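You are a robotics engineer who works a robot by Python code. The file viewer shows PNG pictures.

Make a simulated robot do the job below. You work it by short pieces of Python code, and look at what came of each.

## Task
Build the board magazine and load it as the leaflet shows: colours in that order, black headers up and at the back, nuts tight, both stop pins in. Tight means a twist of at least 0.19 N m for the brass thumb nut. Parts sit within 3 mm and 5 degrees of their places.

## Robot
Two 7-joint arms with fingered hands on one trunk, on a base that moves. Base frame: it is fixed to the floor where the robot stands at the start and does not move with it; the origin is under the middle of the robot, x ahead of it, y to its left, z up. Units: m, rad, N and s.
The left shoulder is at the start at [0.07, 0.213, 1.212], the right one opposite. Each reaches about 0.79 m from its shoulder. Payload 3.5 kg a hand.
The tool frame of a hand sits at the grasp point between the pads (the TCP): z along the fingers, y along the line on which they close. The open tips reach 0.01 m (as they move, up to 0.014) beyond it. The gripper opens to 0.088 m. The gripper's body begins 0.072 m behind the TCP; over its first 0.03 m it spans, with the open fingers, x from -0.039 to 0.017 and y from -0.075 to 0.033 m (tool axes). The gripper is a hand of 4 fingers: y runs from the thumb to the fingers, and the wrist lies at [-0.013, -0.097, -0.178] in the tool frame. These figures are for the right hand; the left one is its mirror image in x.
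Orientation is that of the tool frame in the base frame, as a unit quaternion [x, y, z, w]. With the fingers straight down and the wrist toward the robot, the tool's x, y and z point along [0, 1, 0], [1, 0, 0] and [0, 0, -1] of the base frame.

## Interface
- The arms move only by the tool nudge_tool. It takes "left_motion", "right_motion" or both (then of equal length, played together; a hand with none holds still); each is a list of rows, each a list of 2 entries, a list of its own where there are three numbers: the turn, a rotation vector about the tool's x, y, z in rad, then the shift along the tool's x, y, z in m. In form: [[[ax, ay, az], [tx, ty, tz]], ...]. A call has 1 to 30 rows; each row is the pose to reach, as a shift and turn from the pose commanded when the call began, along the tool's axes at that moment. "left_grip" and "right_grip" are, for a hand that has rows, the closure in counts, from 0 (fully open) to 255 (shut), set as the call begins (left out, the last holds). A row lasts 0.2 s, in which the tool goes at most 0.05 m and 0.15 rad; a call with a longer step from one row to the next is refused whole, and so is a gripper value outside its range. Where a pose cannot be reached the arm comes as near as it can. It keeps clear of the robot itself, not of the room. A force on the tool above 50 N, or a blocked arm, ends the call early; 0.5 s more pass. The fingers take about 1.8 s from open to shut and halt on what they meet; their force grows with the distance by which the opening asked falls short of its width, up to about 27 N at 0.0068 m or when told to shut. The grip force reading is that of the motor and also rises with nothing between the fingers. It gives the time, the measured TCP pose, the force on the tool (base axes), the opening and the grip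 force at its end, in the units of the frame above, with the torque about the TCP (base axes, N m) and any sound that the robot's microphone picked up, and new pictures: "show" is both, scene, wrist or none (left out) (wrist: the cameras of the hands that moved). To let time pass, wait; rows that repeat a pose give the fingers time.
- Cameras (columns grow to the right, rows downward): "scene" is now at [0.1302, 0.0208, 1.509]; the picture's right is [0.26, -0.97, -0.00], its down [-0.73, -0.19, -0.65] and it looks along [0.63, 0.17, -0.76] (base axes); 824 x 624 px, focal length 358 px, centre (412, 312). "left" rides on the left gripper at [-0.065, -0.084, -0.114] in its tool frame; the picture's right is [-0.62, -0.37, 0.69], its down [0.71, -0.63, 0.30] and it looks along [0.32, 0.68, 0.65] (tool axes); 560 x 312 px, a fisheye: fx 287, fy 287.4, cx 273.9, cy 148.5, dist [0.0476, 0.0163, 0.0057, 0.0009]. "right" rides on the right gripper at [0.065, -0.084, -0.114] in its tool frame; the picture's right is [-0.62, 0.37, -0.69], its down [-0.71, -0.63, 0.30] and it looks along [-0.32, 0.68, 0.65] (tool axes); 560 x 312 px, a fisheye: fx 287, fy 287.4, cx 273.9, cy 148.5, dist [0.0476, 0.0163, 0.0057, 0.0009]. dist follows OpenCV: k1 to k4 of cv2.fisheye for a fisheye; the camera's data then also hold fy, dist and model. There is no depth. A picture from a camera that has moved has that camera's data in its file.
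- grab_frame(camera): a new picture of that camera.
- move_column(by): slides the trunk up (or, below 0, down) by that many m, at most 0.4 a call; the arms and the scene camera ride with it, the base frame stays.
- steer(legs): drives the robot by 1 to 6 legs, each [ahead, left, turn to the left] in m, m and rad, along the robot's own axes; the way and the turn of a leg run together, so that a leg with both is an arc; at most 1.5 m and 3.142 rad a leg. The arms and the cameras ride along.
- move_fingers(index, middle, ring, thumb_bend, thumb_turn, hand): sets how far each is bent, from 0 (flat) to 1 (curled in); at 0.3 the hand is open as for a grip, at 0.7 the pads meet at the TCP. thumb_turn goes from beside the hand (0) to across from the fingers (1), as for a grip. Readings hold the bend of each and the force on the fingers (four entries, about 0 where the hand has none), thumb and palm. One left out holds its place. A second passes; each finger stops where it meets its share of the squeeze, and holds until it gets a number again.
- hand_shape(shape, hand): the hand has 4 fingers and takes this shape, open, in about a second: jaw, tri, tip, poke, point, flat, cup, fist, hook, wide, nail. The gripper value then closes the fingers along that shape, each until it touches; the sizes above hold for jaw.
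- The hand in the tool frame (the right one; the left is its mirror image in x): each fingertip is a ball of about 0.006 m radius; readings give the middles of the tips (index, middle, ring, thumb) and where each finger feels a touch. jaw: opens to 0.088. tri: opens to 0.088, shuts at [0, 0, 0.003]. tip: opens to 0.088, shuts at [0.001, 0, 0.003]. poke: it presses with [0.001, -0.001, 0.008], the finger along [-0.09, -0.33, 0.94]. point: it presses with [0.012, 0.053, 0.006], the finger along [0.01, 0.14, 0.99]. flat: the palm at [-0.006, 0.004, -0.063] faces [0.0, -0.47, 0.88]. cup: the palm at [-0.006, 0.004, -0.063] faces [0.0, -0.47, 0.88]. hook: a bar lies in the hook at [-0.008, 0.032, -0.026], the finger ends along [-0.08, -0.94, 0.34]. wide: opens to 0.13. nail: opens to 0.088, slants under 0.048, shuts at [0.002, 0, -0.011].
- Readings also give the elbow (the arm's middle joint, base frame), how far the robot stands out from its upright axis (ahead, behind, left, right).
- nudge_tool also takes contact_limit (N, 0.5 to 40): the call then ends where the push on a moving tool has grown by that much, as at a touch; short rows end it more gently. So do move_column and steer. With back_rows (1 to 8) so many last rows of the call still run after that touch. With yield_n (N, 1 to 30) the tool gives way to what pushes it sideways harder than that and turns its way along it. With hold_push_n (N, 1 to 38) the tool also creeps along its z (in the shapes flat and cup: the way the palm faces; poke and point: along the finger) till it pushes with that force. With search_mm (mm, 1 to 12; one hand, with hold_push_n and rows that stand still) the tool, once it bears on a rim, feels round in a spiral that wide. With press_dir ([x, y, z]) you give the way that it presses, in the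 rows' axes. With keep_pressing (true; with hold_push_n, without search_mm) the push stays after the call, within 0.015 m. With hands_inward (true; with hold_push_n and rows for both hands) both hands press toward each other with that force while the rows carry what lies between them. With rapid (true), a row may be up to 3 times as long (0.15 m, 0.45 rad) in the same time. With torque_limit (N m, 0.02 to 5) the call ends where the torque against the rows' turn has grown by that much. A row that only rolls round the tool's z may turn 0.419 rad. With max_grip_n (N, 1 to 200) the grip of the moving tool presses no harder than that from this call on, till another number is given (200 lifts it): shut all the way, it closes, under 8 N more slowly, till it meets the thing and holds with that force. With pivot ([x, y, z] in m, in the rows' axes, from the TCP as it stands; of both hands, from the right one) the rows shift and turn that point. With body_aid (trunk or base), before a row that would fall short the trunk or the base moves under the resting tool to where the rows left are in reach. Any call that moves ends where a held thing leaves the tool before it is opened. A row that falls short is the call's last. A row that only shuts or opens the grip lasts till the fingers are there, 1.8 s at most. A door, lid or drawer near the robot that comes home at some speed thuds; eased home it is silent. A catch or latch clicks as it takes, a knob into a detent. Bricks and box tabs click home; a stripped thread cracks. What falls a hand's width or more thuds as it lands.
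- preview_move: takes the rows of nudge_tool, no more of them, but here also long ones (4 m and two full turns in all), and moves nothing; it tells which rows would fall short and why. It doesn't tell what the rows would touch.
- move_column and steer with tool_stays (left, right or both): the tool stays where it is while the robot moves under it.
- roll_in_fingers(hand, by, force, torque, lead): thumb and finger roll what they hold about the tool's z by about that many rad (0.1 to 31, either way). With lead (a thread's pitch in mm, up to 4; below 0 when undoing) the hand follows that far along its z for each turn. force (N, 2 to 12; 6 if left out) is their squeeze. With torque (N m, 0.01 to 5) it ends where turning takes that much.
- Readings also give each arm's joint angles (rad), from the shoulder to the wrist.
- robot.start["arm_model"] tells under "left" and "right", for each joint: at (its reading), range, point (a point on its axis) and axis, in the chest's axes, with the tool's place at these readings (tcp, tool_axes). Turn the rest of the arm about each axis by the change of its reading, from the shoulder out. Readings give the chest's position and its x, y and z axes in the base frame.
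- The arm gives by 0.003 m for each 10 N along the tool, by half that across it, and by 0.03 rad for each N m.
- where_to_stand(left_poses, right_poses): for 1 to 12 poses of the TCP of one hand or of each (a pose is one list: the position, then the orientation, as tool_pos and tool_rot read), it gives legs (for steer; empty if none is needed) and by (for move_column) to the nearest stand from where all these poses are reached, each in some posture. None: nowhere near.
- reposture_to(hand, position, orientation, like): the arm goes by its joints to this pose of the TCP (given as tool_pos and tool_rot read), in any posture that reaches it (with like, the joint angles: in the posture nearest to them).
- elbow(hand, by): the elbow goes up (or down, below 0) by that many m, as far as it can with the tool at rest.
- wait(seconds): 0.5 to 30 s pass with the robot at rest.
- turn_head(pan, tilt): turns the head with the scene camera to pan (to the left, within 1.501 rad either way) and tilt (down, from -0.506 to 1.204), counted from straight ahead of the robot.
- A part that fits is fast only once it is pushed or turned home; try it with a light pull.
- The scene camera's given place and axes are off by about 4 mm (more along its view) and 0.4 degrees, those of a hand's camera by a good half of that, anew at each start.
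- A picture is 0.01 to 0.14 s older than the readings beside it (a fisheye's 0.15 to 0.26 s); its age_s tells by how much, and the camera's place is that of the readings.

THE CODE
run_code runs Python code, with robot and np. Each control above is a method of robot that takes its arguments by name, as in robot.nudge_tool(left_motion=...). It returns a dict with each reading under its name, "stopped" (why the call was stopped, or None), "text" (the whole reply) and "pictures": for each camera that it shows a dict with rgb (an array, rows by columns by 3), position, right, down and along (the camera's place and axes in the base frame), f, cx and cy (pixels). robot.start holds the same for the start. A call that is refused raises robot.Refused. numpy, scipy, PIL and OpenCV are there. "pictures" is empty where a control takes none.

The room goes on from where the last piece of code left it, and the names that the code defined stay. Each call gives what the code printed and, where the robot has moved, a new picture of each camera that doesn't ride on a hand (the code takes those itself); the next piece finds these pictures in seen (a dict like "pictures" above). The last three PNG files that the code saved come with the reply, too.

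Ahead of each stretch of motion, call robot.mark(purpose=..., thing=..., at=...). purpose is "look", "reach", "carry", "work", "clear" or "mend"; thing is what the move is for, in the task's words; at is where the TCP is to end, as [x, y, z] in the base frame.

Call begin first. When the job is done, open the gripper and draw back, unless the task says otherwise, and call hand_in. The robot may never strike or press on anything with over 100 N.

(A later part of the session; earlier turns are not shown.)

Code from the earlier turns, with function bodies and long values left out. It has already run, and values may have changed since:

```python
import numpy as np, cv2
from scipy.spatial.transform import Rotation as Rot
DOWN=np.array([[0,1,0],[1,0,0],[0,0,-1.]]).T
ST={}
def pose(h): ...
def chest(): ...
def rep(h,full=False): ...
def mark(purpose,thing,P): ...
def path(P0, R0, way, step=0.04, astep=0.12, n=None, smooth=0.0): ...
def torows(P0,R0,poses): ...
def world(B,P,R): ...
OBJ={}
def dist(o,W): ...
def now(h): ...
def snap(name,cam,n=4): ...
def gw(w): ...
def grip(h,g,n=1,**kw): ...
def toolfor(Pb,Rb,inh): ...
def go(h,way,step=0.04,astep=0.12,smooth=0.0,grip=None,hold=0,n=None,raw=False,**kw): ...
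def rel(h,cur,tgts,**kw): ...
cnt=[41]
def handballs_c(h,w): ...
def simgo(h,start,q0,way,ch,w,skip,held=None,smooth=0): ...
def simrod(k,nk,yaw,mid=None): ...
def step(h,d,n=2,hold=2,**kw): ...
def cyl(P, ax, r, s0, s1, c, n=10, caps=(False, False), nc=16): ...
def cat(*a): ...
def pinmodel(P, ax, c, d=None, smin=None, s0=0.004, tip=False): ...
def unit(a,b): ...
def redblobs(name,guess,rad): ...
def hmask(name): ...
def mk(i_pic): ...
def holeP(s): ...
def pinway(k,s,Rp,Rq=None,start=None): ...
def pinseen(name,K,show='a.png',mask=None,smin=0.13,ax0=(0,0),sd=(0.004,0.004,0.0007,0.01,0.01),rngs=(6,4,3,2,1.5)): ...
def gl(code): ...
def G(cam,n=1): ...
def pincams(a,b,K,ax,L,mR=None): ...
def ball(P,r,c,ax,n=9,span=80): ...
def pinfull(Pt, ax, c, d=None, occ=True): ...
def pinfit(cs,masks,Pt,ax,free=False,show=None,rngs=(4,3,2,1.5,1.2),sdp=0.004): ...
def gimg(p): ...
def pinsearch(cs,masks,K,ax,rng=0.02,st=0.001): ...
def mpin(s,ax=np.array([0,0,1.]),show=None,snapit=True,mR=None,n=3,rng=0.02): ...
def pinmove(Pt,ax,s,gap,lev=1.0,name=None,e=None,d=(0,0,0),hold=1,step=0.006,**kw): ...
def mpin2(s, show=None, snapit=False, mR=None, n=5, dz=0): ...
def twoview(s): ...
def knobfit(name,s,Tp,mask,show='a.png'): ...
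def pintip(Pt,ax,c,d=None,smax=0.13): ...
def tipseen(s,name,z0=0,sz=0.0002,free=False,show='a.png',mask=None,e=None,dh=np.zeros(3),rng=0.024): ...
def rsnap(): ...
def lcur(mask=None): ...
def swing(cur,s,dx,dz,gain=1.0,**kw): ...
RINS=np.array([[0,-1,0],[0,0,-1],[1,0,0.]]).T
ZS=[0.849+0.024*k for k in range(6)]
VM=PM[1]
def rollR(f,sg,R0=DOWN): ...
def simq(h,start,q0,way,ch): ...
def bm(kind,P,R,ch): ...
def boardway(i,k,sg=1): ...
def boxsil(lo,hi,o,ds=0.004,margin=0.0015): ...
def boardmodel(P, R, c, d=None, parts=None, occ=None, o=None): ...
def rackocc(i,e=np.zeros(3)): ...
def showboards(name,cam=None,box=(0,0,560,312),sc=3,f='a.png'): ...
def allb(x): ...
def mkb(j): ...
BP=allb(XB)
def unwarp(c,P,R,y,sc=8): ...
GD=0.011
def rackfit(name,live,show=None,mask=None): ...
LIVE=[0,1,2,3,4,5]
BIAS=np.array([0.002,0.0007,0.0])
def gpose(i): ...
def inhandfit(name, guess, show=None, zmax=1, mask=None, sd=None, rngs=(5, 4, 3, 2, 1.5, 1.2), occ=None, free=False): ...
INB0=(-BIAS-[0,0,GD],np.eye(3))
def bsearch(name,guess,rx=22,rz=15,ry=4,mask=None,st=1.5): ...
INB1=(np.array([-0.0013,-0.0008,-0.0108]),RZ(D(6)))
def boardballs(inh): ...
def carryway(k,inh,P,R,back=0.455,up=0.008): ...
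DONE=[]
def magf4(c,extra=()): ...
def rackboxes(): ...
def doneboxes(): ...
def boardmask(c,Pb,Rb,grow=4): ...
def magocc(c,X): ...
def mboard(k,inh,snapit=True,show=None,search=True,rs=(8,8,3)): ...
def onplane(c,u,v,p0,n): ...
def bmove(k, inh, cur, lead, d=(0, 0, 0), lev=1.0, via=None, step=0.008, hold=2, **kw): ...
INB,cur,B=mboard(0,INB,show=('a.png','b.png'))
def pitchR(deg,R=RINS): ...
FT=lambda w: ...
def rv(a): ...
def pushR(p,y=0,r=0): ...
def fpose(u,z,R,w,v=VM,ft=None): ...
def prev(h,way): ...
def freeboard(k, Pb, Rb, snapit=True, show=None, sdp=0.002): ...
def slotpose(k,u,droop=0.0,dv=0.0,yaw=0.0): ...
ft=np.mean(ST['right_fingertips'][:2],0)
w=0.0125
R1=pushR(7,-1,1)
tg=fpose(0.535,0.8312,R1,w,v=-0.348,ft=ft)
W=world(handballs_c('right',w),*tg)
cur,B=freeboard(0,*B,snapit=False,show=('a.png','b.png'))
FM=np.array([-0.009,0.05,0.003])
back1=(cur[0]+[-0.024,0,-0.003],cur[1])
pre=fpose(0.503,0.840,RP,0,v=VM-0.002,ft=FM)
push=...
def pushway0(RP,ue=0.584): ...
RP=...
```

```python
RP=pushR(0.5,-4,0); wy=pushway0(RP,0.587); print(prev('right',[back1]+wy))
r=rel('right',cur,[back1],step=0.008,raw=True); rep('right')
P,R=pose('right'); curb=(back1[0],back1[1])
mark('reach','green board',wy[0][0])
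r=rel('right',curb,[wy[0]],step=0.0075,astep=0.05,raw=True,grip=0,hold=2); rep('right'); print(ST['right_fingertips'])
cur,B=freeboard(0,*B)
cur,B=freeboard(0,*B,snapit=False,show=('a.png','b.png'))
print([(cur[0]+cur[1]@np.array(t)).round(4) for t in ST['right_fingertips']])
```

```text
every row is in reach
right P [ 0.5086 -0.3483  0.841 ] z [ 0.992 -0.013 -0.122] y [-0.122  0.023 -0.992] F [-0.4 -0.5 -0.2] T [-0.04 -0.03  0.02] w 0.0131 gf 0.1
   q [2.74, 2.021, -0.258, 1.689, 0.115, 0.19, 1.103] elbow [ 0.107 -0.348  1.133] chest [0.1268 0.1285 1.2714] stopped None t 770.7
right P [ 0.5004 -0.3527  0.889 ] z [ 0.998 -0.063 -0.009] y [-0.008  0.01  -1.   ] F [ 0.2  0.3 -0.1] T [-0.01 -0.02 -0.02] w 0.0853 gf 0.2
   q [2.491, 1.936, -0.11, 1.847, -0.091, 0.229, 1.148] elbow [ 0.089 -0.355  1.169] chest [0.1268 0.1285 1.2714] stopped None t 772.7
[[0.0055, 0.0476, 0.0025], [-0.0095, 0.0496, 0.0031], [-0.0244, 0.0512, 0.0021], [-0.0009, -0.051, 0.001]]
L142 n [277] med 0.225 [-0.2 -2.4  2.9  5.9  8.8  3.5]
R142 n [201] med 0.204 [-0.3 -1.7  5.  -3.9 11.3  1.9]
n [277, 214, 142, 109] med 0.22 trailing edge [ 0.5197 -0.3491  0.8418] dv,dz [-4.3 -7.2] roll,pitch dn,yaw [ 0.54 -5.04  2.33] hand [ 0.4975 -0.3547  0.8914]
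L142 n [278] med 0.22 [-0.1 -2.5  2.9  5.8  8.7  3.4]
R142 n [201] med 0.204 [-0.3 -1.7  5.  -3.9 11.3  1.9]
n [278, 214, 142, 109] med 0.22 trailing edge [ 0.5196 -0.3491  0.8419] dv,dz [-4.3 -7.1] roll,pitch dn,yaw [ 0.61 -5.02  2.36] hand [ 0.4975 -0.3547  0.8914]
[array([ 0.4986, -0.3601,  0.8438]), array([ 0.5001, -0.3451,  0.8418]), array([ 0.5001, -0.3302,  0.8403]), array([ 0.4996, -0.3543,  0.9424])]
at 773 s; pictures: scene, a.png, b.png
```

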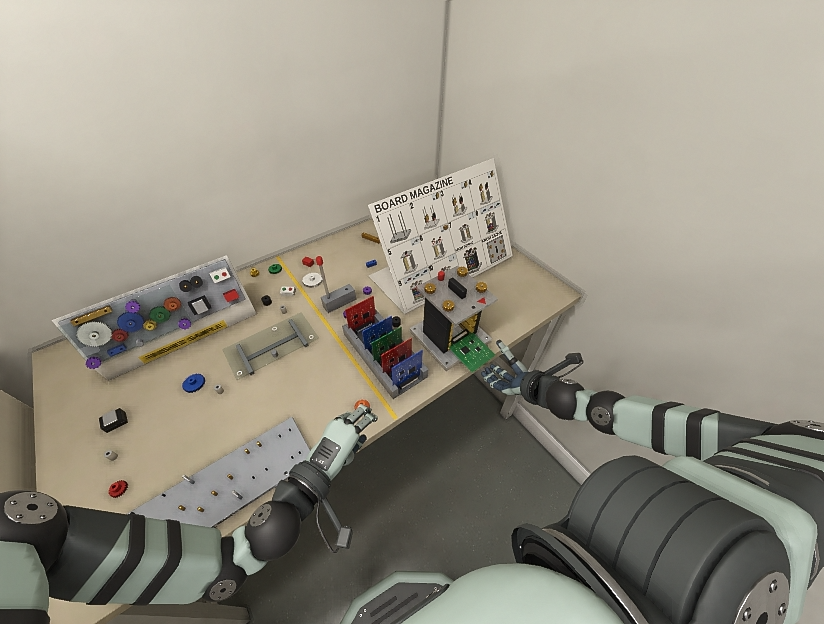

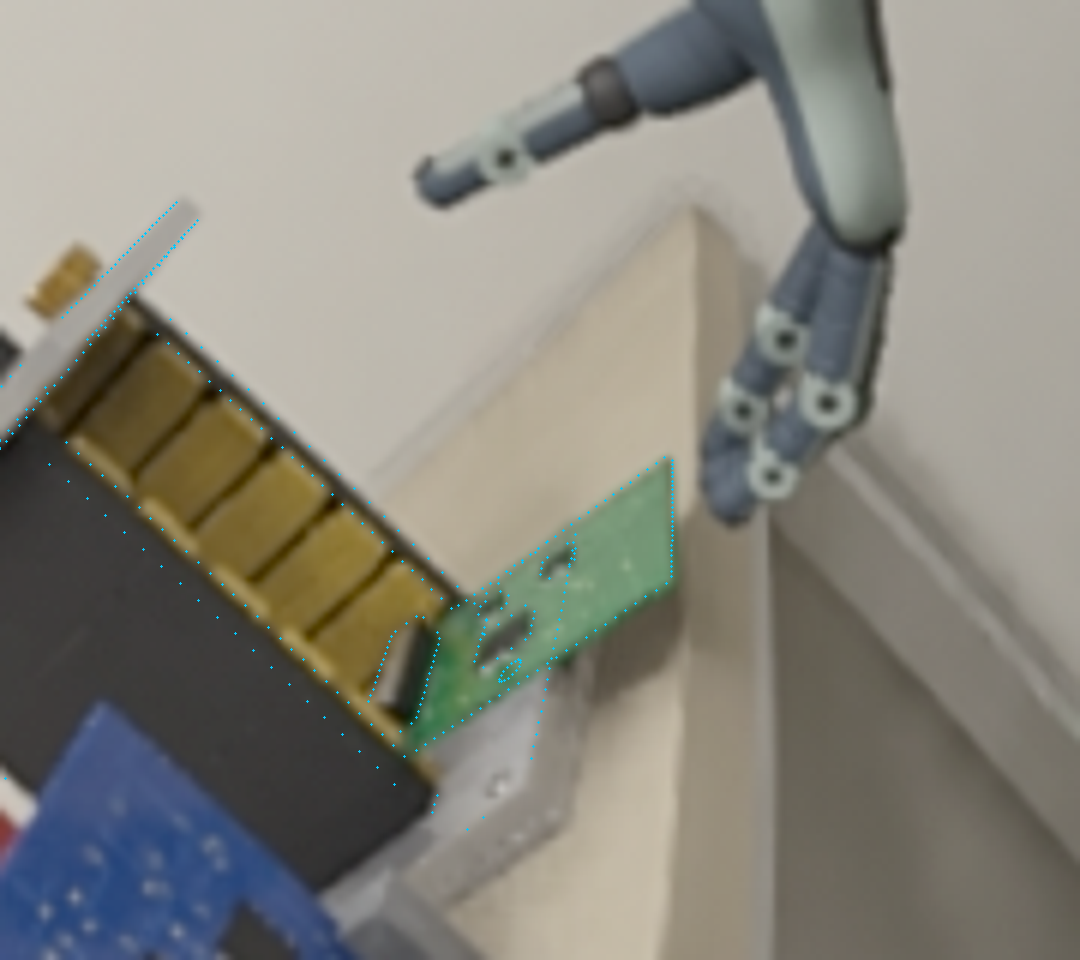

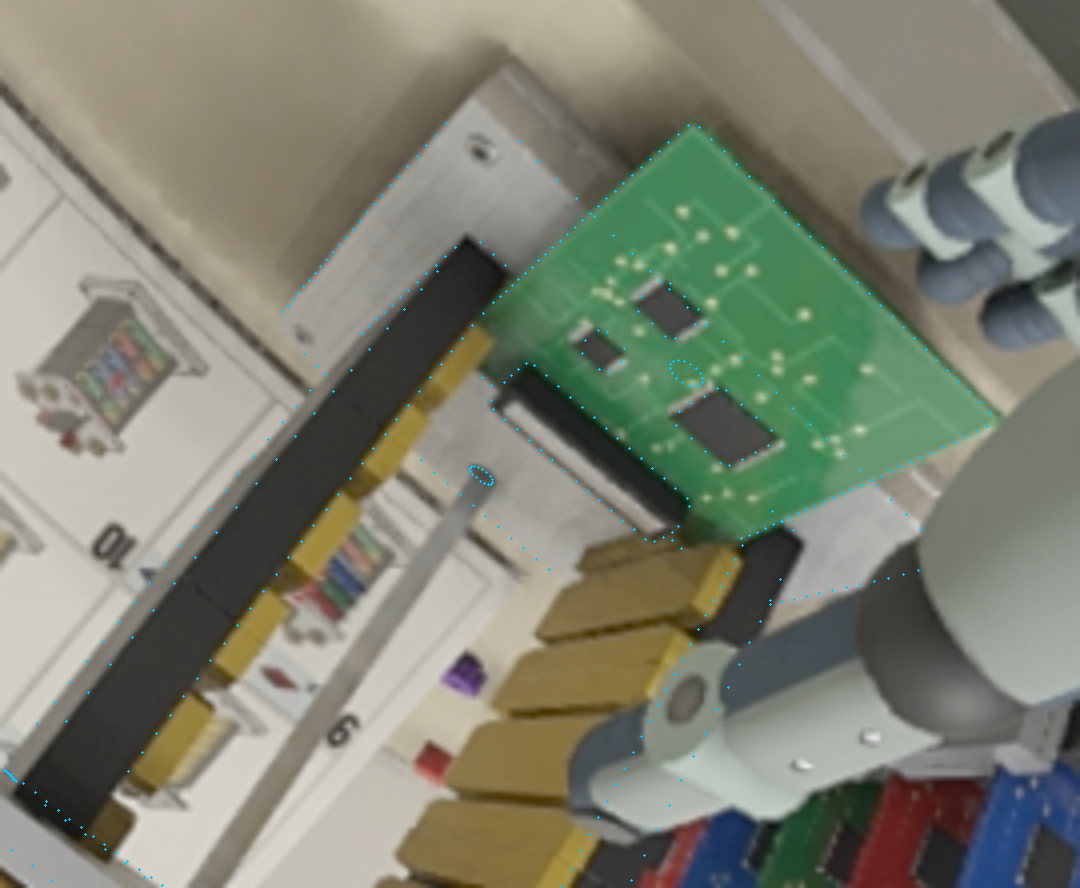

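```python
FM=np.array(ST['right_fingertips'][1])
push=[fpose(u,z,RP,0,v=v,ft=FM) for u,z,v in((0.5125,0.841,-0.351),(0.521,0.8447,-0.349),(0.531,0.8477,-0.3475),(0.546,0.849,-0.347),(0.5865,0.849,-0.347))]
P,R=pose('right'); print(prev('right',[(P+R@(cur[1].T@(t[0]-cur[0])),R@cur[1].T@t[1]) for t in push]))
mark('work','green board',push[-1][0])
r=rel('right',cur,push,step=0.004,raw=True,hold=2,contact_limit=3); rep('right'); print(ST['right_finger forces'])
P,R=pose('right'); ue=(P+R@FM)[0]+0.006; print(ue)
cur,B=freeboard(0,*slotpose(0,min(ue,0.589)))
cur,B=freeboard(0,*B,snapit=False,show=('a.png','b.png'))
print([(cur[0]+cur[1]@np.array(t)).round(4) for t in ST['right_fingertips']])
```

```text
every row is in reach
STOPPED stopped in row 24 (right hand): the force on the tool changed by as much as was asked; the commanded pose now lies on the row's line, as far along as the tool got
right P [ 0.5811 -0.3536  0.8974] z [ 0.997 -0.075  0.003] y [ 0.004  0.002 -1.   ] F [-1.7 -0.   0.1] T [0.05 0.03 0.01] w 0.0868 gf 0.1
   q [2.957, 2.094, -0.241, 1.688, 0.185, 0.3, 1.087] elbow [ 0.135 -0.338  1.116] chest [0.1269 0.1287 1.2714] stopped stopped in row 24 (right hand): the force on the tool changed by as much as was asked; the commanded pose now lies on the row's line, as far along as the tool got t 777.9
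[0.0, 2.0, 0.0, 0.0, 0.0, 0.0]
0.5911182033432536
L143 n [267] med 0.259 [ 0.2 -2.   3.5  6.7 10.   2.9]
R143 n [149] med 0.166 [ 0.8 -2.9  2.8 -3.9  1.2  4.3]
n [283, 151, 21, 54] med 0.22 trailing edge [ 0.5896 -0.3443  0.8485] dv,dz [ 0.5 -0.5] roll,pitch dn,yaw [-0.44 -0.75  0.33] hand [ 0.5803 -0.3567  0.8982]
L143 n [266] med 0.259 [ 0.3 -2.2  3.5  6.6  9.9  2.8]
R143 n [149] med 0.166 [ 0.8 -2.9  2.8 -3.9  1.2  4.3]
n [274, 151, 20, 54] med 0.21 trailing edge [ 0.5891 -0.3444  0.8489] dv,dz [ 0.4 -0.1] roll,pitch dn,yaw [-0.77 -0.7   0.29] hand [ 0.5803 -0.3567  0.8982]
[array([ 0.5824, -0.3624,  0.8507]), array([ 0.5841, -0.3475,  0.8486]), array([ 0.5841, -0.3326,  0.847 ]), array([ 0.581 , -0.3573,  0.9476])]
at 778 s; pictures: scene, a.png, b.png
```

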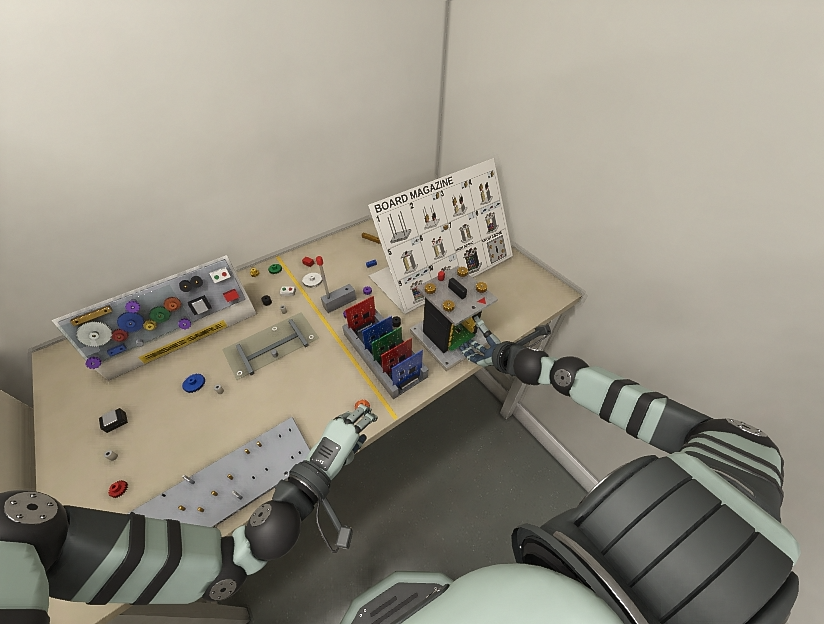

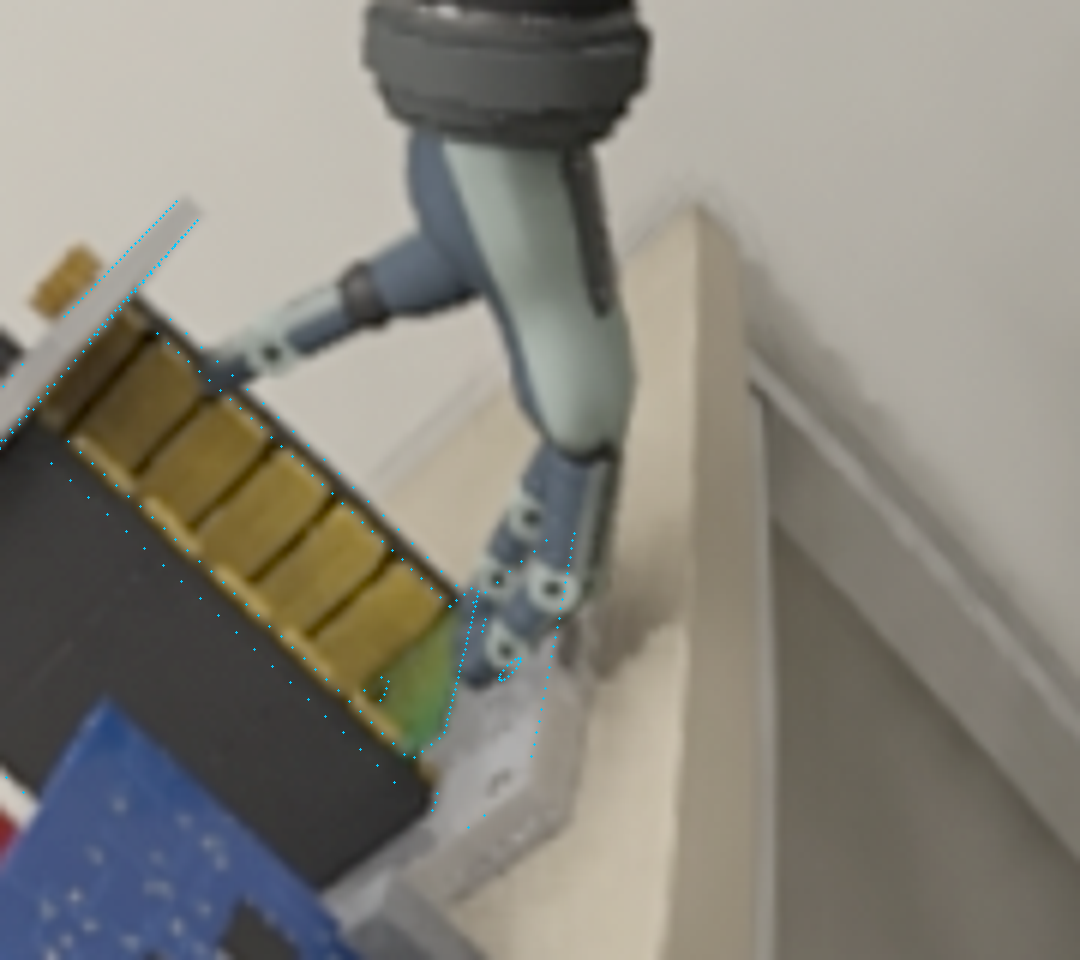

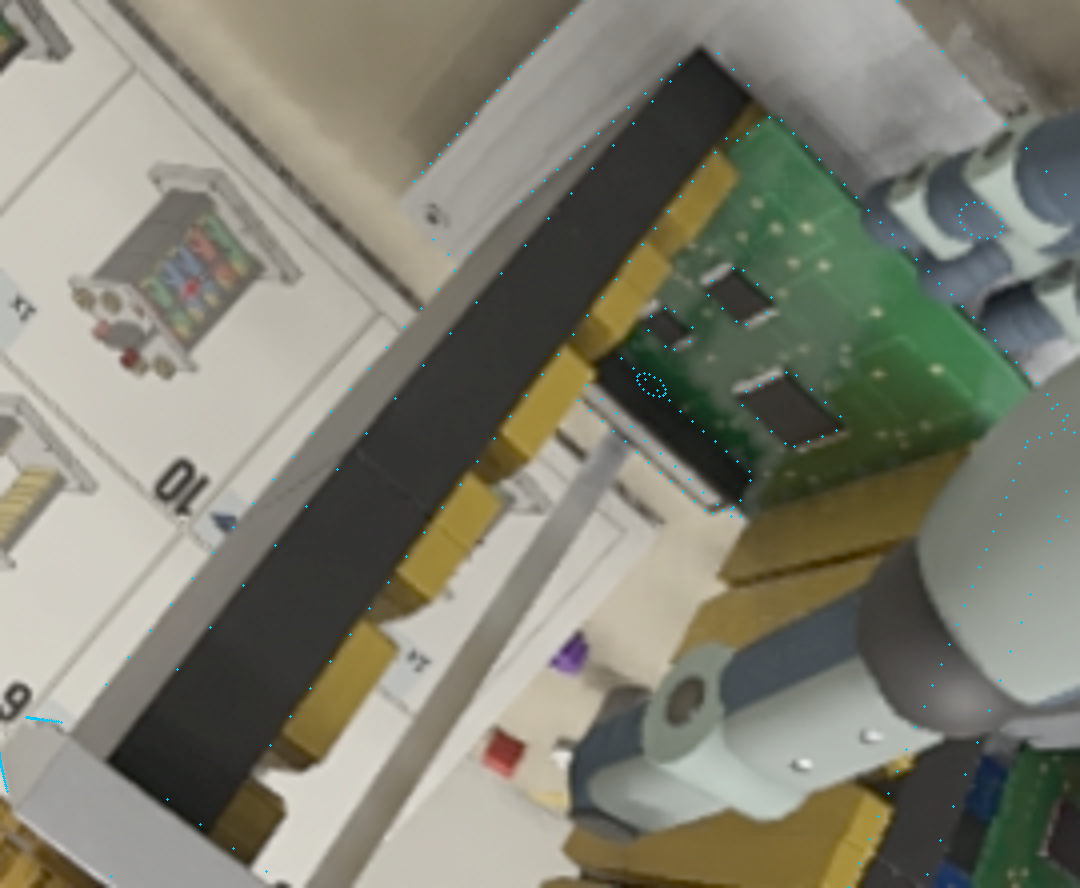

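```python
DONE.append(0)
def backway(i,P,R):
    Pg,Rg=gpose(i); d1=Rot.from_matrix(DOWN.T@Rg).as_rotvec(); Rf=lambda f: rollR(f,1)@Rot.from_rotvec(d1*(1-f)).as_matrix()
    z0=P[2]
    way=[(np.array([0.525,P[1],z0+0.004]),R),(np.array([0.475,-0.32,(z0+1.0)/2]),Rf(0.87)),(np.array([0.50,-0.25,1.01]),Rf(0.5))]
    if Pg[0]>0.68: way+=[(np.array([0.60,-0.19,1.01]),Rf(0.14)),(np.array([Pg[0]-0.02,Pg[1],0.985]),Rf(0.0))]
    else: way+=[(np.array([Pg[0]-0.025,-0.182,0.99]),Rf(0.08))]
    return way+[(Pg+[0,0,0.027],Rg)]
P,R=pose('right'); way=backway(5,P,R)
print([w_[0].round(3) for w_ in way])
print(simgo('right',(P,R),ST['right_joint angles'],way,chest(),0.014,[],smooth=0.7)[:4])
print(simgo('right',(P,R),ST['right_joint angles'],way[:3],chest(),0.07,[],smooth=0.7)[:4])
print(prev('right',way+[gpose(5)]))
print(pose('left'))
```

```text
[array([ 0.525, -0.354,  0.9  ]), array([ 0.475, -0.32 ,  0.948]), array([ 0.5 , -0.25,  1.01]), array([ 0.6 , -0.19,  1.01]), array([ 0.768, -0.172,  0.985]), array([ 0.788, -0.172,  0.945])]
(array([ 1.5784,  0.377 ,  0.9834,  0.8539,  0.5183, -0.0643, -1.0231]), np.float64(0.0003), np.float64(0.12), {'table': (0.03, 0.02, [-0.01, 0.04, -0.03]), 'base': (0.031, 0.02, [-0.02, 0.03, -0.02]), 'rodFL': (0.037, 0.69, [-0.03, 0.04, -0.03]), 'rodFR': (0.049, 0.02, [0.0, 0.01, 0.0]), 'colL': (0.035, 0.02, [-0.02, 0.01, 0.0]), 'colR': (0.037, 0.02, [0.0, 0.01, 0.0]), 'tplate': (0.019, 0.63, [-0.03, 0.04, -0.03]), 'nutFL': (0.028, 0.69, [-0.03, 0.04, -0.03]), 'board0': (0.062, 0.71, [-0.02, 0.01, 0.0]), 'nutBL': (0.055, 0.82, [-0.03, 0.04, -0.03]), 'board1': (0.063, 0.82, [-0.02, 0.01, 0.0]), 'rodBL': (0.064, 0.82, [-0.03, 0.04, -0.03]), 'board2': (0.059, 0.86, [-0.02, 0.01, 0.0]), 'board3': (0.054, 0.92, [0.0, -0.01, 0.0]), 'board5': (0.011, 1.0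, [0.0, -0.01, 0.0])})
(array([1.7958, 1.787 , 0.9993, 2.2107, 0.4857, 0.2372, 0.0049]), np.float64(0.0002), np.float64(0.12), {'table': (0.019, 0.04, [-0.03, 0.05, -0.04]), 'base': (0.012, 0.04, [-0.02, 0.04, -0.0]), 'rodFL': (0.047, 0.04, [-0.02, 0.04, 0.0]), 'rodFR': (0.049, 0.04, [0.0, 0.04, 0.0]), 'colL': (0.034, 0.04, [-0.02, 0.04, 0.0]), 'colR': (0.036, 0.04, [0.0, 0.04, 0.0]), 'tplate': (0.037, 0.04, [0.0, -0.04, 0.0]), 'thandle': (0.065, 0.04, [0.0, -0.04, 0.0]), 'nutFR': (0.064, 0.04, [0.0, -0.04, 0.0]), 'nutFL': (0.068, 1.0, [0.0, 0.04, 0.0])})
right hand would fall short: row 5, 6, 7 (row 5: joint 3, 7 at its end (1 is at the shoulder); short by 0.043 m and 1.501 rad; another posture of the arm reaches the last
(array([ 0.5019, -0.0204,  0.9536]), array([[ 0.9045,  0.2944,  0.3085],
       [ 0.4264, -0.6251, -0.6537],
       [ 0.0004,  0.7229, -0.691 ]]))
at 778 s; pictures: scene
```

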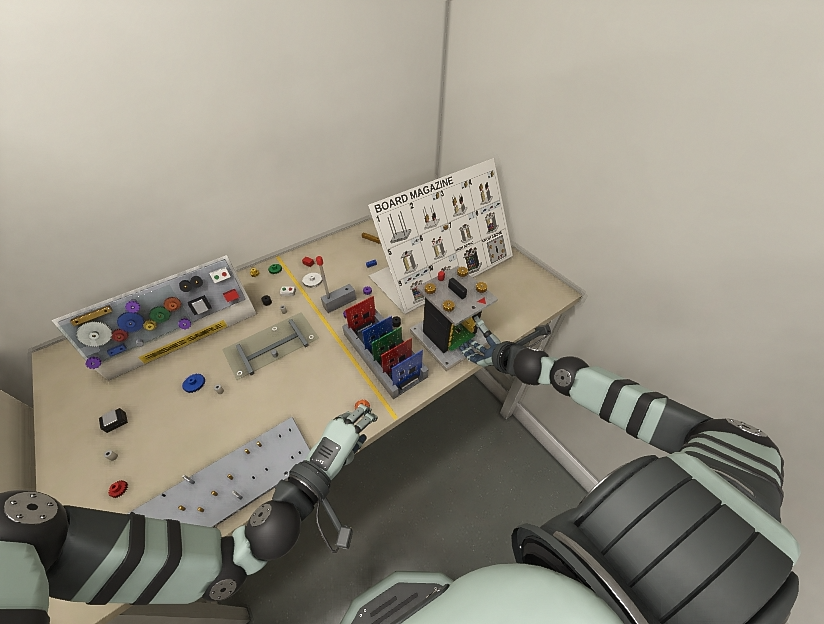

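```python
rows=torows(P,R,way+[gpose(5)]); print(np.round([r_[0] for r_ in rows],2))
_torows=torows if '_torows' not in globals() else _torows
def torows(P0,R0,poses):
    rows=_torows(P0,R0,poses); last=np.zeros(3)
    for r_ in rows:
        a=np.array(r_[0],float); n=np.linalg.norm(a)
        if n>1e-6:
            b=a*(1-2*np.pi/n)
            if np.linalg.norm(b-last)<np.linalg.norm(a-last): a=b
        r_[0]=[float(t) for t in a]; last=a
    return rows
print(np.round([r_[0] for r_ in torows(P,R,way+[gpose(5)])],2))
print(prev('right',way+[gpose(5)]))
ps=path(P,R,way,0.035,0.13,None,0.7); print(len(ps)); print(prev('right',ps[::2]+[gpose(5)]))
```

```text
[[ 0.    0.    0.  ]
 [ 0.01 -0.36 -0.29]
 [ 0.04 -1.18 -1.13]
 [ 0.09 -1.96 -1.96]
 [-0.11  2.16  2.18]
 [-0.11  2.16  2.18]
 [-0.11  2.16  2.18]]
[[ 0.    0.    0.  ]
 [ 0.01 -0.36 -0.29]
 [ 0.04 -1.18 -1.13]
 [ 0.09 -1.96 -1.96]
 [ 0.11 -2.26 -2.28]
 [ 0.11 -2.26 -2.28]
 [ 0.11 -2.26 -2.28]]
every row is in reach
30
every row is in reach
at 778 s; pictures: scene
```

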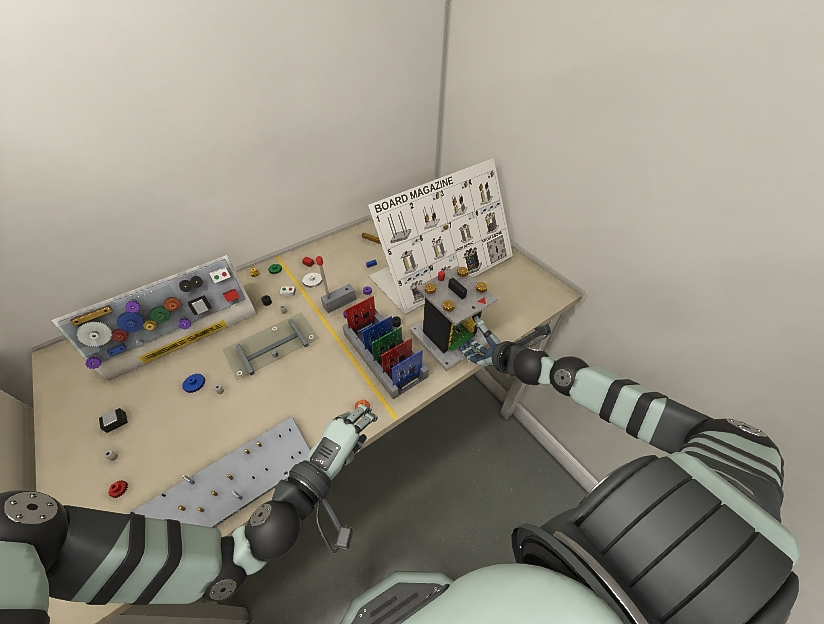

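```python
def backway(i,P,R):
    Pg,Rg=gpose(i); d1=Rot.from_matrix(DOWN.T@Rg).as_rotvec(); Rf=lambda f: rollR(f,1)@Rot.from_rotvec(d1*(1-f)).as_matrix()
    z0=P[2]
    way=[(np.array([0.522,P[1],z0+0.004]),R),(np.array([0.472,-0.32,(z0+1.0)/2]),Rf(0.87)),(np.array([0.495,-0.245,1.01]),Rf(0.5))]
    if Pg[0]>0.68: way+=[(np.array([0.59,-0.182,1.012]),Rf(0.14)),(np.array([Pg[0]-0.02,Pg[1],0.988]),Rf(0.0))]
    else: way+=[(np.array([Pg[0]-0.025,-0.18,0.99]),Rf(0.08))]
    return way+[(Pg+[0,0,0.029],Rg)]
way=backway(5,P,R); s=simgo('right',(P,R),ST['right_joint angles'],way,chest(),0.014,[],smooth=0.7); print(s[1:3],{k:v[0] for k,v in s[3].items()}); t=prev('right',way); print(t)
assert t.startswith('every')
mark('reach','red board',gpose(5)[0])
r=go('right',way,step=0.034,astep=0.13,smooth=0.7,grip=gw(0.014),hold=2,raw=True); rep('right'); print(ST['right_fingertips'])
cnt[0]+=1; now('right'); snap('R%d'%cnt[0],'right',5)
cur,c=rackfit('R%d'%cnt[0],LIVE,show='a.png'); print(cur[0].round(4),((gpose(5)[0]-cur[0])*1000).round(1),np.degrees(Rot.from_matrix(gpose(5)[1]@cur[1].T).as_rotvec()).round(2))
```

```text
(np.float64(0.0002), np.float64(0.12)) {'table': 0.03, 'base': 0.031, 'rodFL': 0.048, 'rodFR': 0.049, 'colL': 0.035, 'colR': 0.037, 'tplate': 0.026, 'nutFL': 0.038, 'board0': 0.064, 'board1': 0.064, 'nutBL': 0.062, 'board2': 0.06, 'board3': 0.056, 'board5': 0.013}
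every row is in reach
right P [ 0.788  -0.1729  0.9473] z [ 0.012  0.001 -1.   ] y [1.    0.027 0.012] F [0.5 0.8 0.6] T [0.   0.03 0.  ] w 0.0159 gf 0.0
   q [1.592, 0.398, 0.988, 0.894, 0.522, -0.047, -1.025] elbow [ 0.434 -0.217  1.265] chest [0.1282 0.1292 1.2733] stopped None t 785.1
[[0.0046, 0.0138, 0.0032], [-0.0088, 0.0128, 0.0031], [-0.0228, 0.0141, -0.0001], [-0.0003, -0.0138, 0.0019]]
R144 [99] 0.17 [ 0.7  1.2 -0.   0.8  7.2 -1.5]
[ 0.789  -0.1717  0.9482] [ -1.   -0.7 -30.7] [-0.05 -0.48  0.08]
at 785 s; pictures: scene, a.png
```

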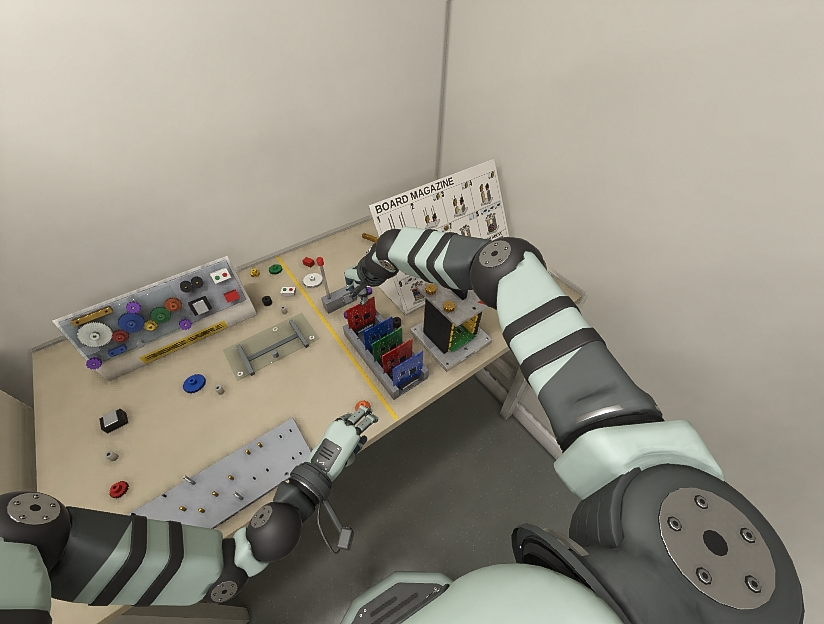

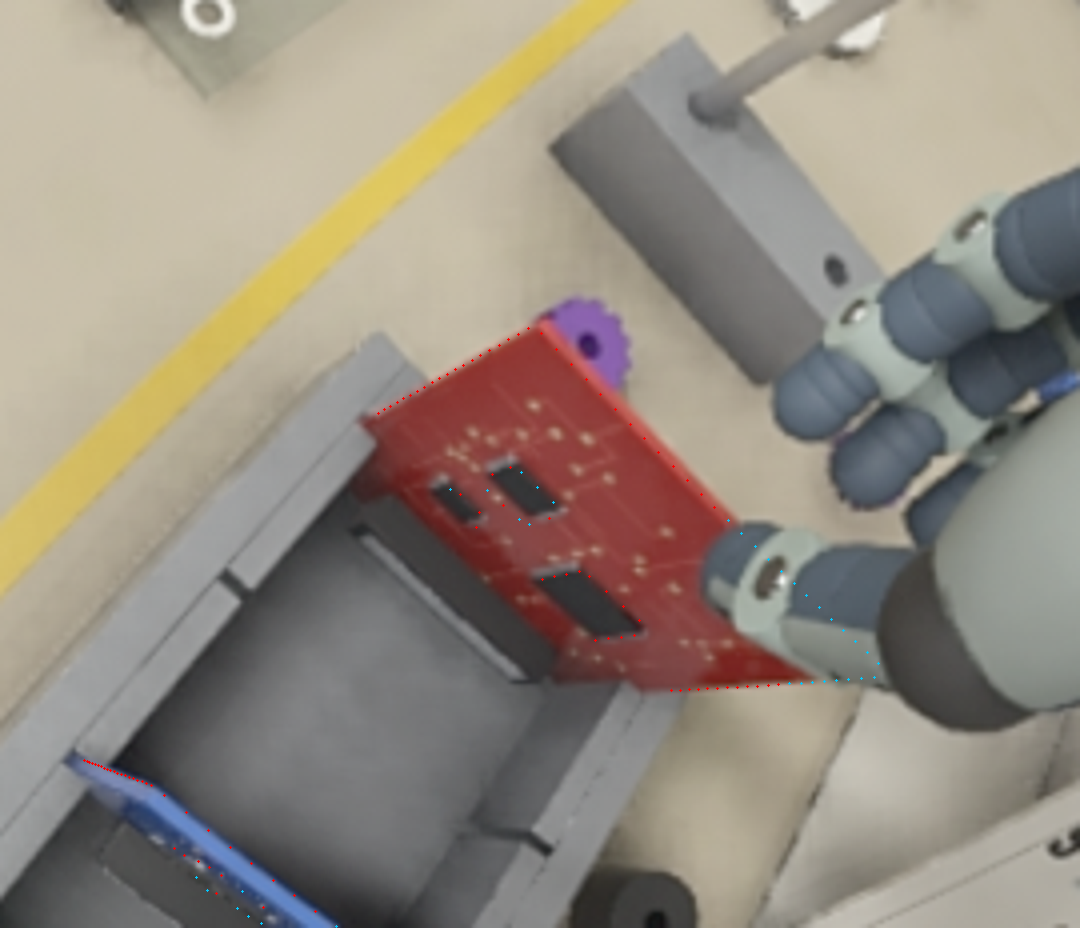

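```python
print(BIAS,GD,[ (I[0].round(4),np.degrees(Rot.from_matrix(I[1]).as_rotvec()).round(1)) for I in (INB0,INB1,INB)])
INN=(np.array([-0.001,-0.0002,-0.0108]),rv([2.5,0,6]))
def gpose2(i): return toolfor(*BP[i],INN)
tg=gpose2(5); print(tg[0],gpose(5)[0],[(BP[5][1].T@(tg[0]+tg[1]@np.array(t)-BP[5][0])).round(4) for t in ST['right_fingertips']])
r=rel('right',cur,[(tg[0]+[0,0,0.016],tg[1]),tg],step=0.005,astep=0.04,raw=True,contact_limit=3); rep('right')
if not r['stopped']:
    r=grip('right',255,1,max_grip_n=20); rep('right'); print(ST['right_finger forces'],ST['right_fingertips'])
```

```text
[0.002  0.0007 0.    ] 0.011 [(array([-0.002 , -0.0007, -0.011 ]), array([0., 0., 0.])), (array([-0.0013, -0.0008, -0.0108]), array([0., 0., 6.])), (array([-0.001 , -0.0013, -0.0105]), array([ 3.2, -2.3,  8.7]))]
[ 0.7879 -0.1733  0.9178] [ 0.788  -0.1723  0.9176] [array([0.0071, 0.0139, 0.0134]), array([-0.0064,  0.0143,  0.0133]), array([-0.0202,  0.017 ,  0.01  ]), array([-0.0007, -0.013 ,  0.0133])]
right P [ 0.7886 -0.1744  0.9165] z [ 0.063  0.002 -0.998] y [0.989 0.135 0.062] F [0.1 0.2 0. ] T [ 0.02 -0.02  0.  ] w 0.0159 gf 0.1
   q [1.515, 0.414, 0.955, 0.864, 0.354, -0.072, -1.117] elbow [ 0.428 -0.22   1.24 ] chest [0.1286 0.1292 1.2733] stopped None t 787.1
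right P [ 0.7882 -0.1748  0.9167] z [ 0.066  0.001 -0.998] y [0.989 0.135 0.065] F [ 3.4 -0.2 -0.8] T [-0.   -0.01  0.02] w 0.0 gf 20.6
   q [1.517, 0.412, 0.955, 0.862, 0.354, -0.073, -1.117] elbow [ 0.428 -0.22   1.24 ] chest [0.1288 0.1299 1.2739] stopped None t 788.4
[4.4, 2.9, 2.0, 0.1, 5.7, 0.0] [[0.0047, 0.006, 0.0047], [-0.0092, 0.0048, 0.0039], [-0.0241, 0.0027, 0.0007], [0.0008, -0.0051, 0.0015]]
at 788 s; pictures: scene
```

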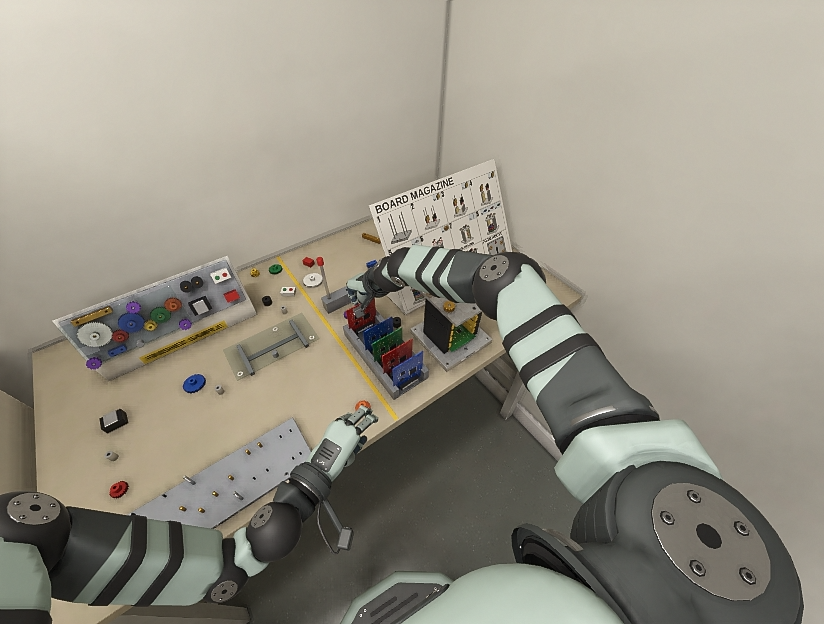

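```python
mark('carry','red board',np.array([0.555,VM,ZS[1]]))
P,R=pose('right'); Rz=rv([0,0,1.0])@R
r=go('right',[(P+[0.0008,0,0.008],Rz),(P+[0.0008,0,0.052],Rz)],step=0.006,raw=True,contact_limit=9,hold=1); rep('right')
LIVE.remove(5); OBJ.pop('board5')
cnt[0]+=1; now('right'); nm='R%d'%cnt[0]; snap(nm,'right',5)
INB=inhandfit(nm,bsearch(nm,INB1),show='a.png')
P,R=pose('right'); way=[(np.array([P[0],P[1],1.036]),R)]+carryway(1,INB,P,R,back=0.475,up=0.004)
s=simgo('right',(P,R),ST['right_joint angles'],way,chest(),0.0,[],held=boardballs(INB),smooth=0.7); print(s[:3],{k:v[:2] for k,v in s[3].items()}); print(prev('right',way))
```

```text
right P [ 0.789  -0.1736  0.9689] z [ 0.062  0.004 -0.998] y [0.987 0.146 0.061] F [ 0.7  0.4 -0.7] T [-0.03 -0.03  0.  ] w 0.0 gf 19.9
   q [1.632, 0.469, 1.0, 0.974, 0.461, -0.072, -1.136] elbow [ 0.424 -0.233  1.277] chest [0.1283 0.1299 1.2736] stopped None t 790.9
coarse (np.float64(9.5), np.float64(0.0), np.float64(6.0))
R145 [139] 0.16 in tool [-1.8 -0.2 -8.2] [ 6.99  0.56 13.31] sd [0.1 0.2 0.3 2.4 1.5 4. ]
(array([ 2.4633,  2.0072, -0.0511,  1.8956, -0.0126,  0.3999,  0.859 ]), np.float64(0.0002), np.float64(0.24)) {'rack': (0.047, 0.02), 'board3': (0.017, 0.15), 'spacer': (0.066, 0.02), 'board2': (0.019, 0.19), 'tplate': (0.012, 0.79), 'board1': (0.021, 0.23), 'nutBL': (0.068, 0.19), 'board0': (0.021, 0.27), 'nutFL': (0.04, 0.79), 'rodFL': (0.033, 1.0), 'colL': (0.024, 1.0), 'thandle': (0.07, 0.85), 'colR': (0.024, 1.0), 'rodFR': (0.033, 1.0), 'base': (0.037, 1.0), 'table': (0.052, 1.0)}
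every row is in reach
at 791 s; pictures: scene, a.png
```

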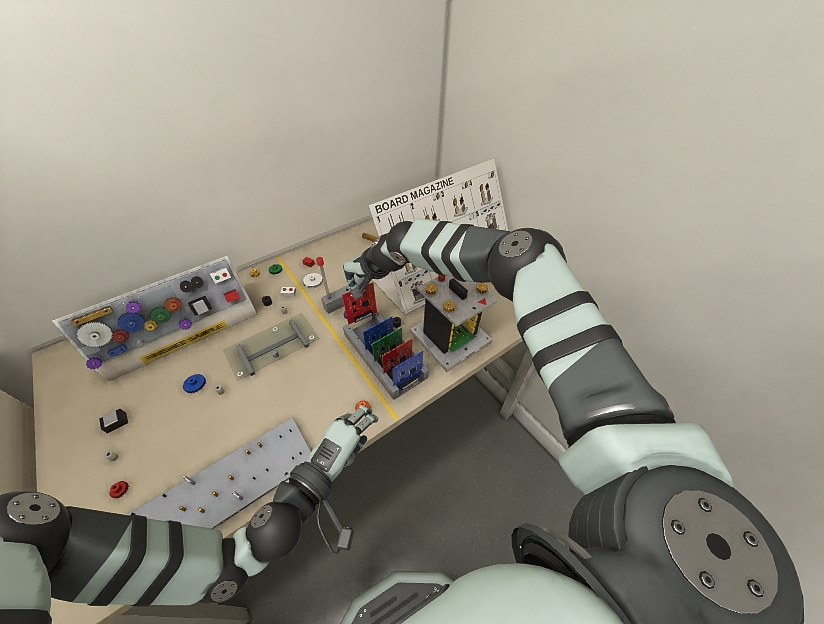

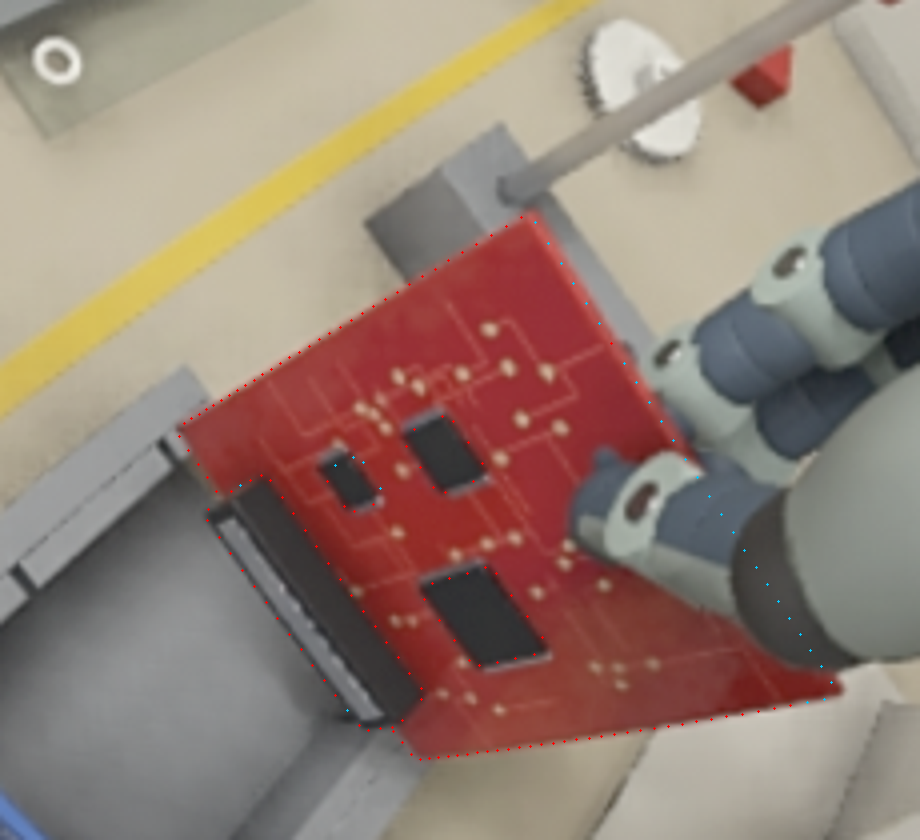

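```python
def carry2(k,inh,P,R,back=0.475,up=0.003):
    Pe,Re=toolfor(np.array([back,VM,ZS[k]+up]),RINS,inh)
    d0=Rot.from_matrix(DOWN.T@R).as_rotvec(); d1=Rot.from_matrix(RINS.T@Re).as_rotvec(); Rf=lambda f: rollR(f,1)@Rot.from_rotvec(d0*(1-f)+d1*f).as_matrix()
    return [(np.array([P[0]-0.002,P[1],1.04]),R),(np.array([min(P[0]-0.04,0.595),-0.182,1.052]),Rf(0.1 if P[0]>0.65 else 0.06)),(np.array([0.49,-0.245,1.02]),Rf(0.5)),(np.array([0.442,-0.325,(0.985+ZS[k])/2]),Rf(0.87)),(Pe,Re)]
way=carry2(1,INB,P,R)
s=simgo('right',(P,R),ST['right_joint angles'],way,chest(),0.0,[],held=boardballs(INB),smooth=0.7); print(s[:3],{k:v[:2] for k,v in s[3].items()}); t=prev('right',way); print(t)
assert t.startswith('every') and min(v[0] for v in s[3].values())>0.014
r=go('right',way,step=0.028,astep=0.115,smooth=0.7,hold=2,raw=True); rep('right')
INB,cur,B=mboard(1,INB,show=('a.png','b.png'))
```

```text
(array([2.4653, 2.1052, 0.0361, 1.8919, 0.0755, 0.4   , 0.7887]), np.float64(0.0002), np.float64(0.21)) {'rack': (0.047, 0.02), 'board3': (0.02, 0.15), 'spacer': (0.066, 0.02), 'board2': (0.021, 0.19), 'tplate': (0.02, 0.79), 'board1': (0.023, 0.23), 'board0': (0.023, 0.27), 'nutFL': (0.051, 0.79), 'rodFL': (0.033, 1.0), 'colL': (0.024, 1.0), 'colR': (0.024, 1.0), 'base': (0.036, 1.0), 'rodFR': (0.033, 1.0), 'table': (0.051, 1.0)}
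every row is in reach
right P [ 0.4841 -0.3505  0.8751] z [ 0.993 -0.001 -0.121] y [-0.118 -0.238 -0.964] F [ 0.6 -0.2 -0.5] T [-0.01  0.03  0.03] w 0.0 gf 19.8
   q [2.456, 2.126, 0.073, 1.89, 0.103, 0.393, 0.768] elbow [ 0.059 -0.332  1.134] chest [0.1259 0.1284 1.2717] stopped None t 798.9
coarse (np.float64(-8.0), np.float64(-1.0), np.float64(-2.0))
R146 [144] 0.2 in tool [-1.5 -3.2 -9.2] [-1.95 -0.82 11.12] sd [0.1 0.2 0.3 1.6 1.1 3.1]
L146 n [314] med 0.293 [ 1.  -3.9  3.3  6.2 11.6  3.6]
R146 n [137] med 0.196 [ 1.9 -0.5  0.5 -0.9  3.9 -5.4]
n [316, 146, 126, 145] med 0.24 shift [-0.7  0.1  1. ] | lead L [-27.4  35.  -11.3] R [-26.7 -44.9  -7.7] mid [-27.06  -4.97  -9.49] roll,pitch dn,yaw [-2.65  9.72  0.23] in tool [-2.1 -0.8 10.8]
at 799 s; pictures: scene, a.png, b.png
```

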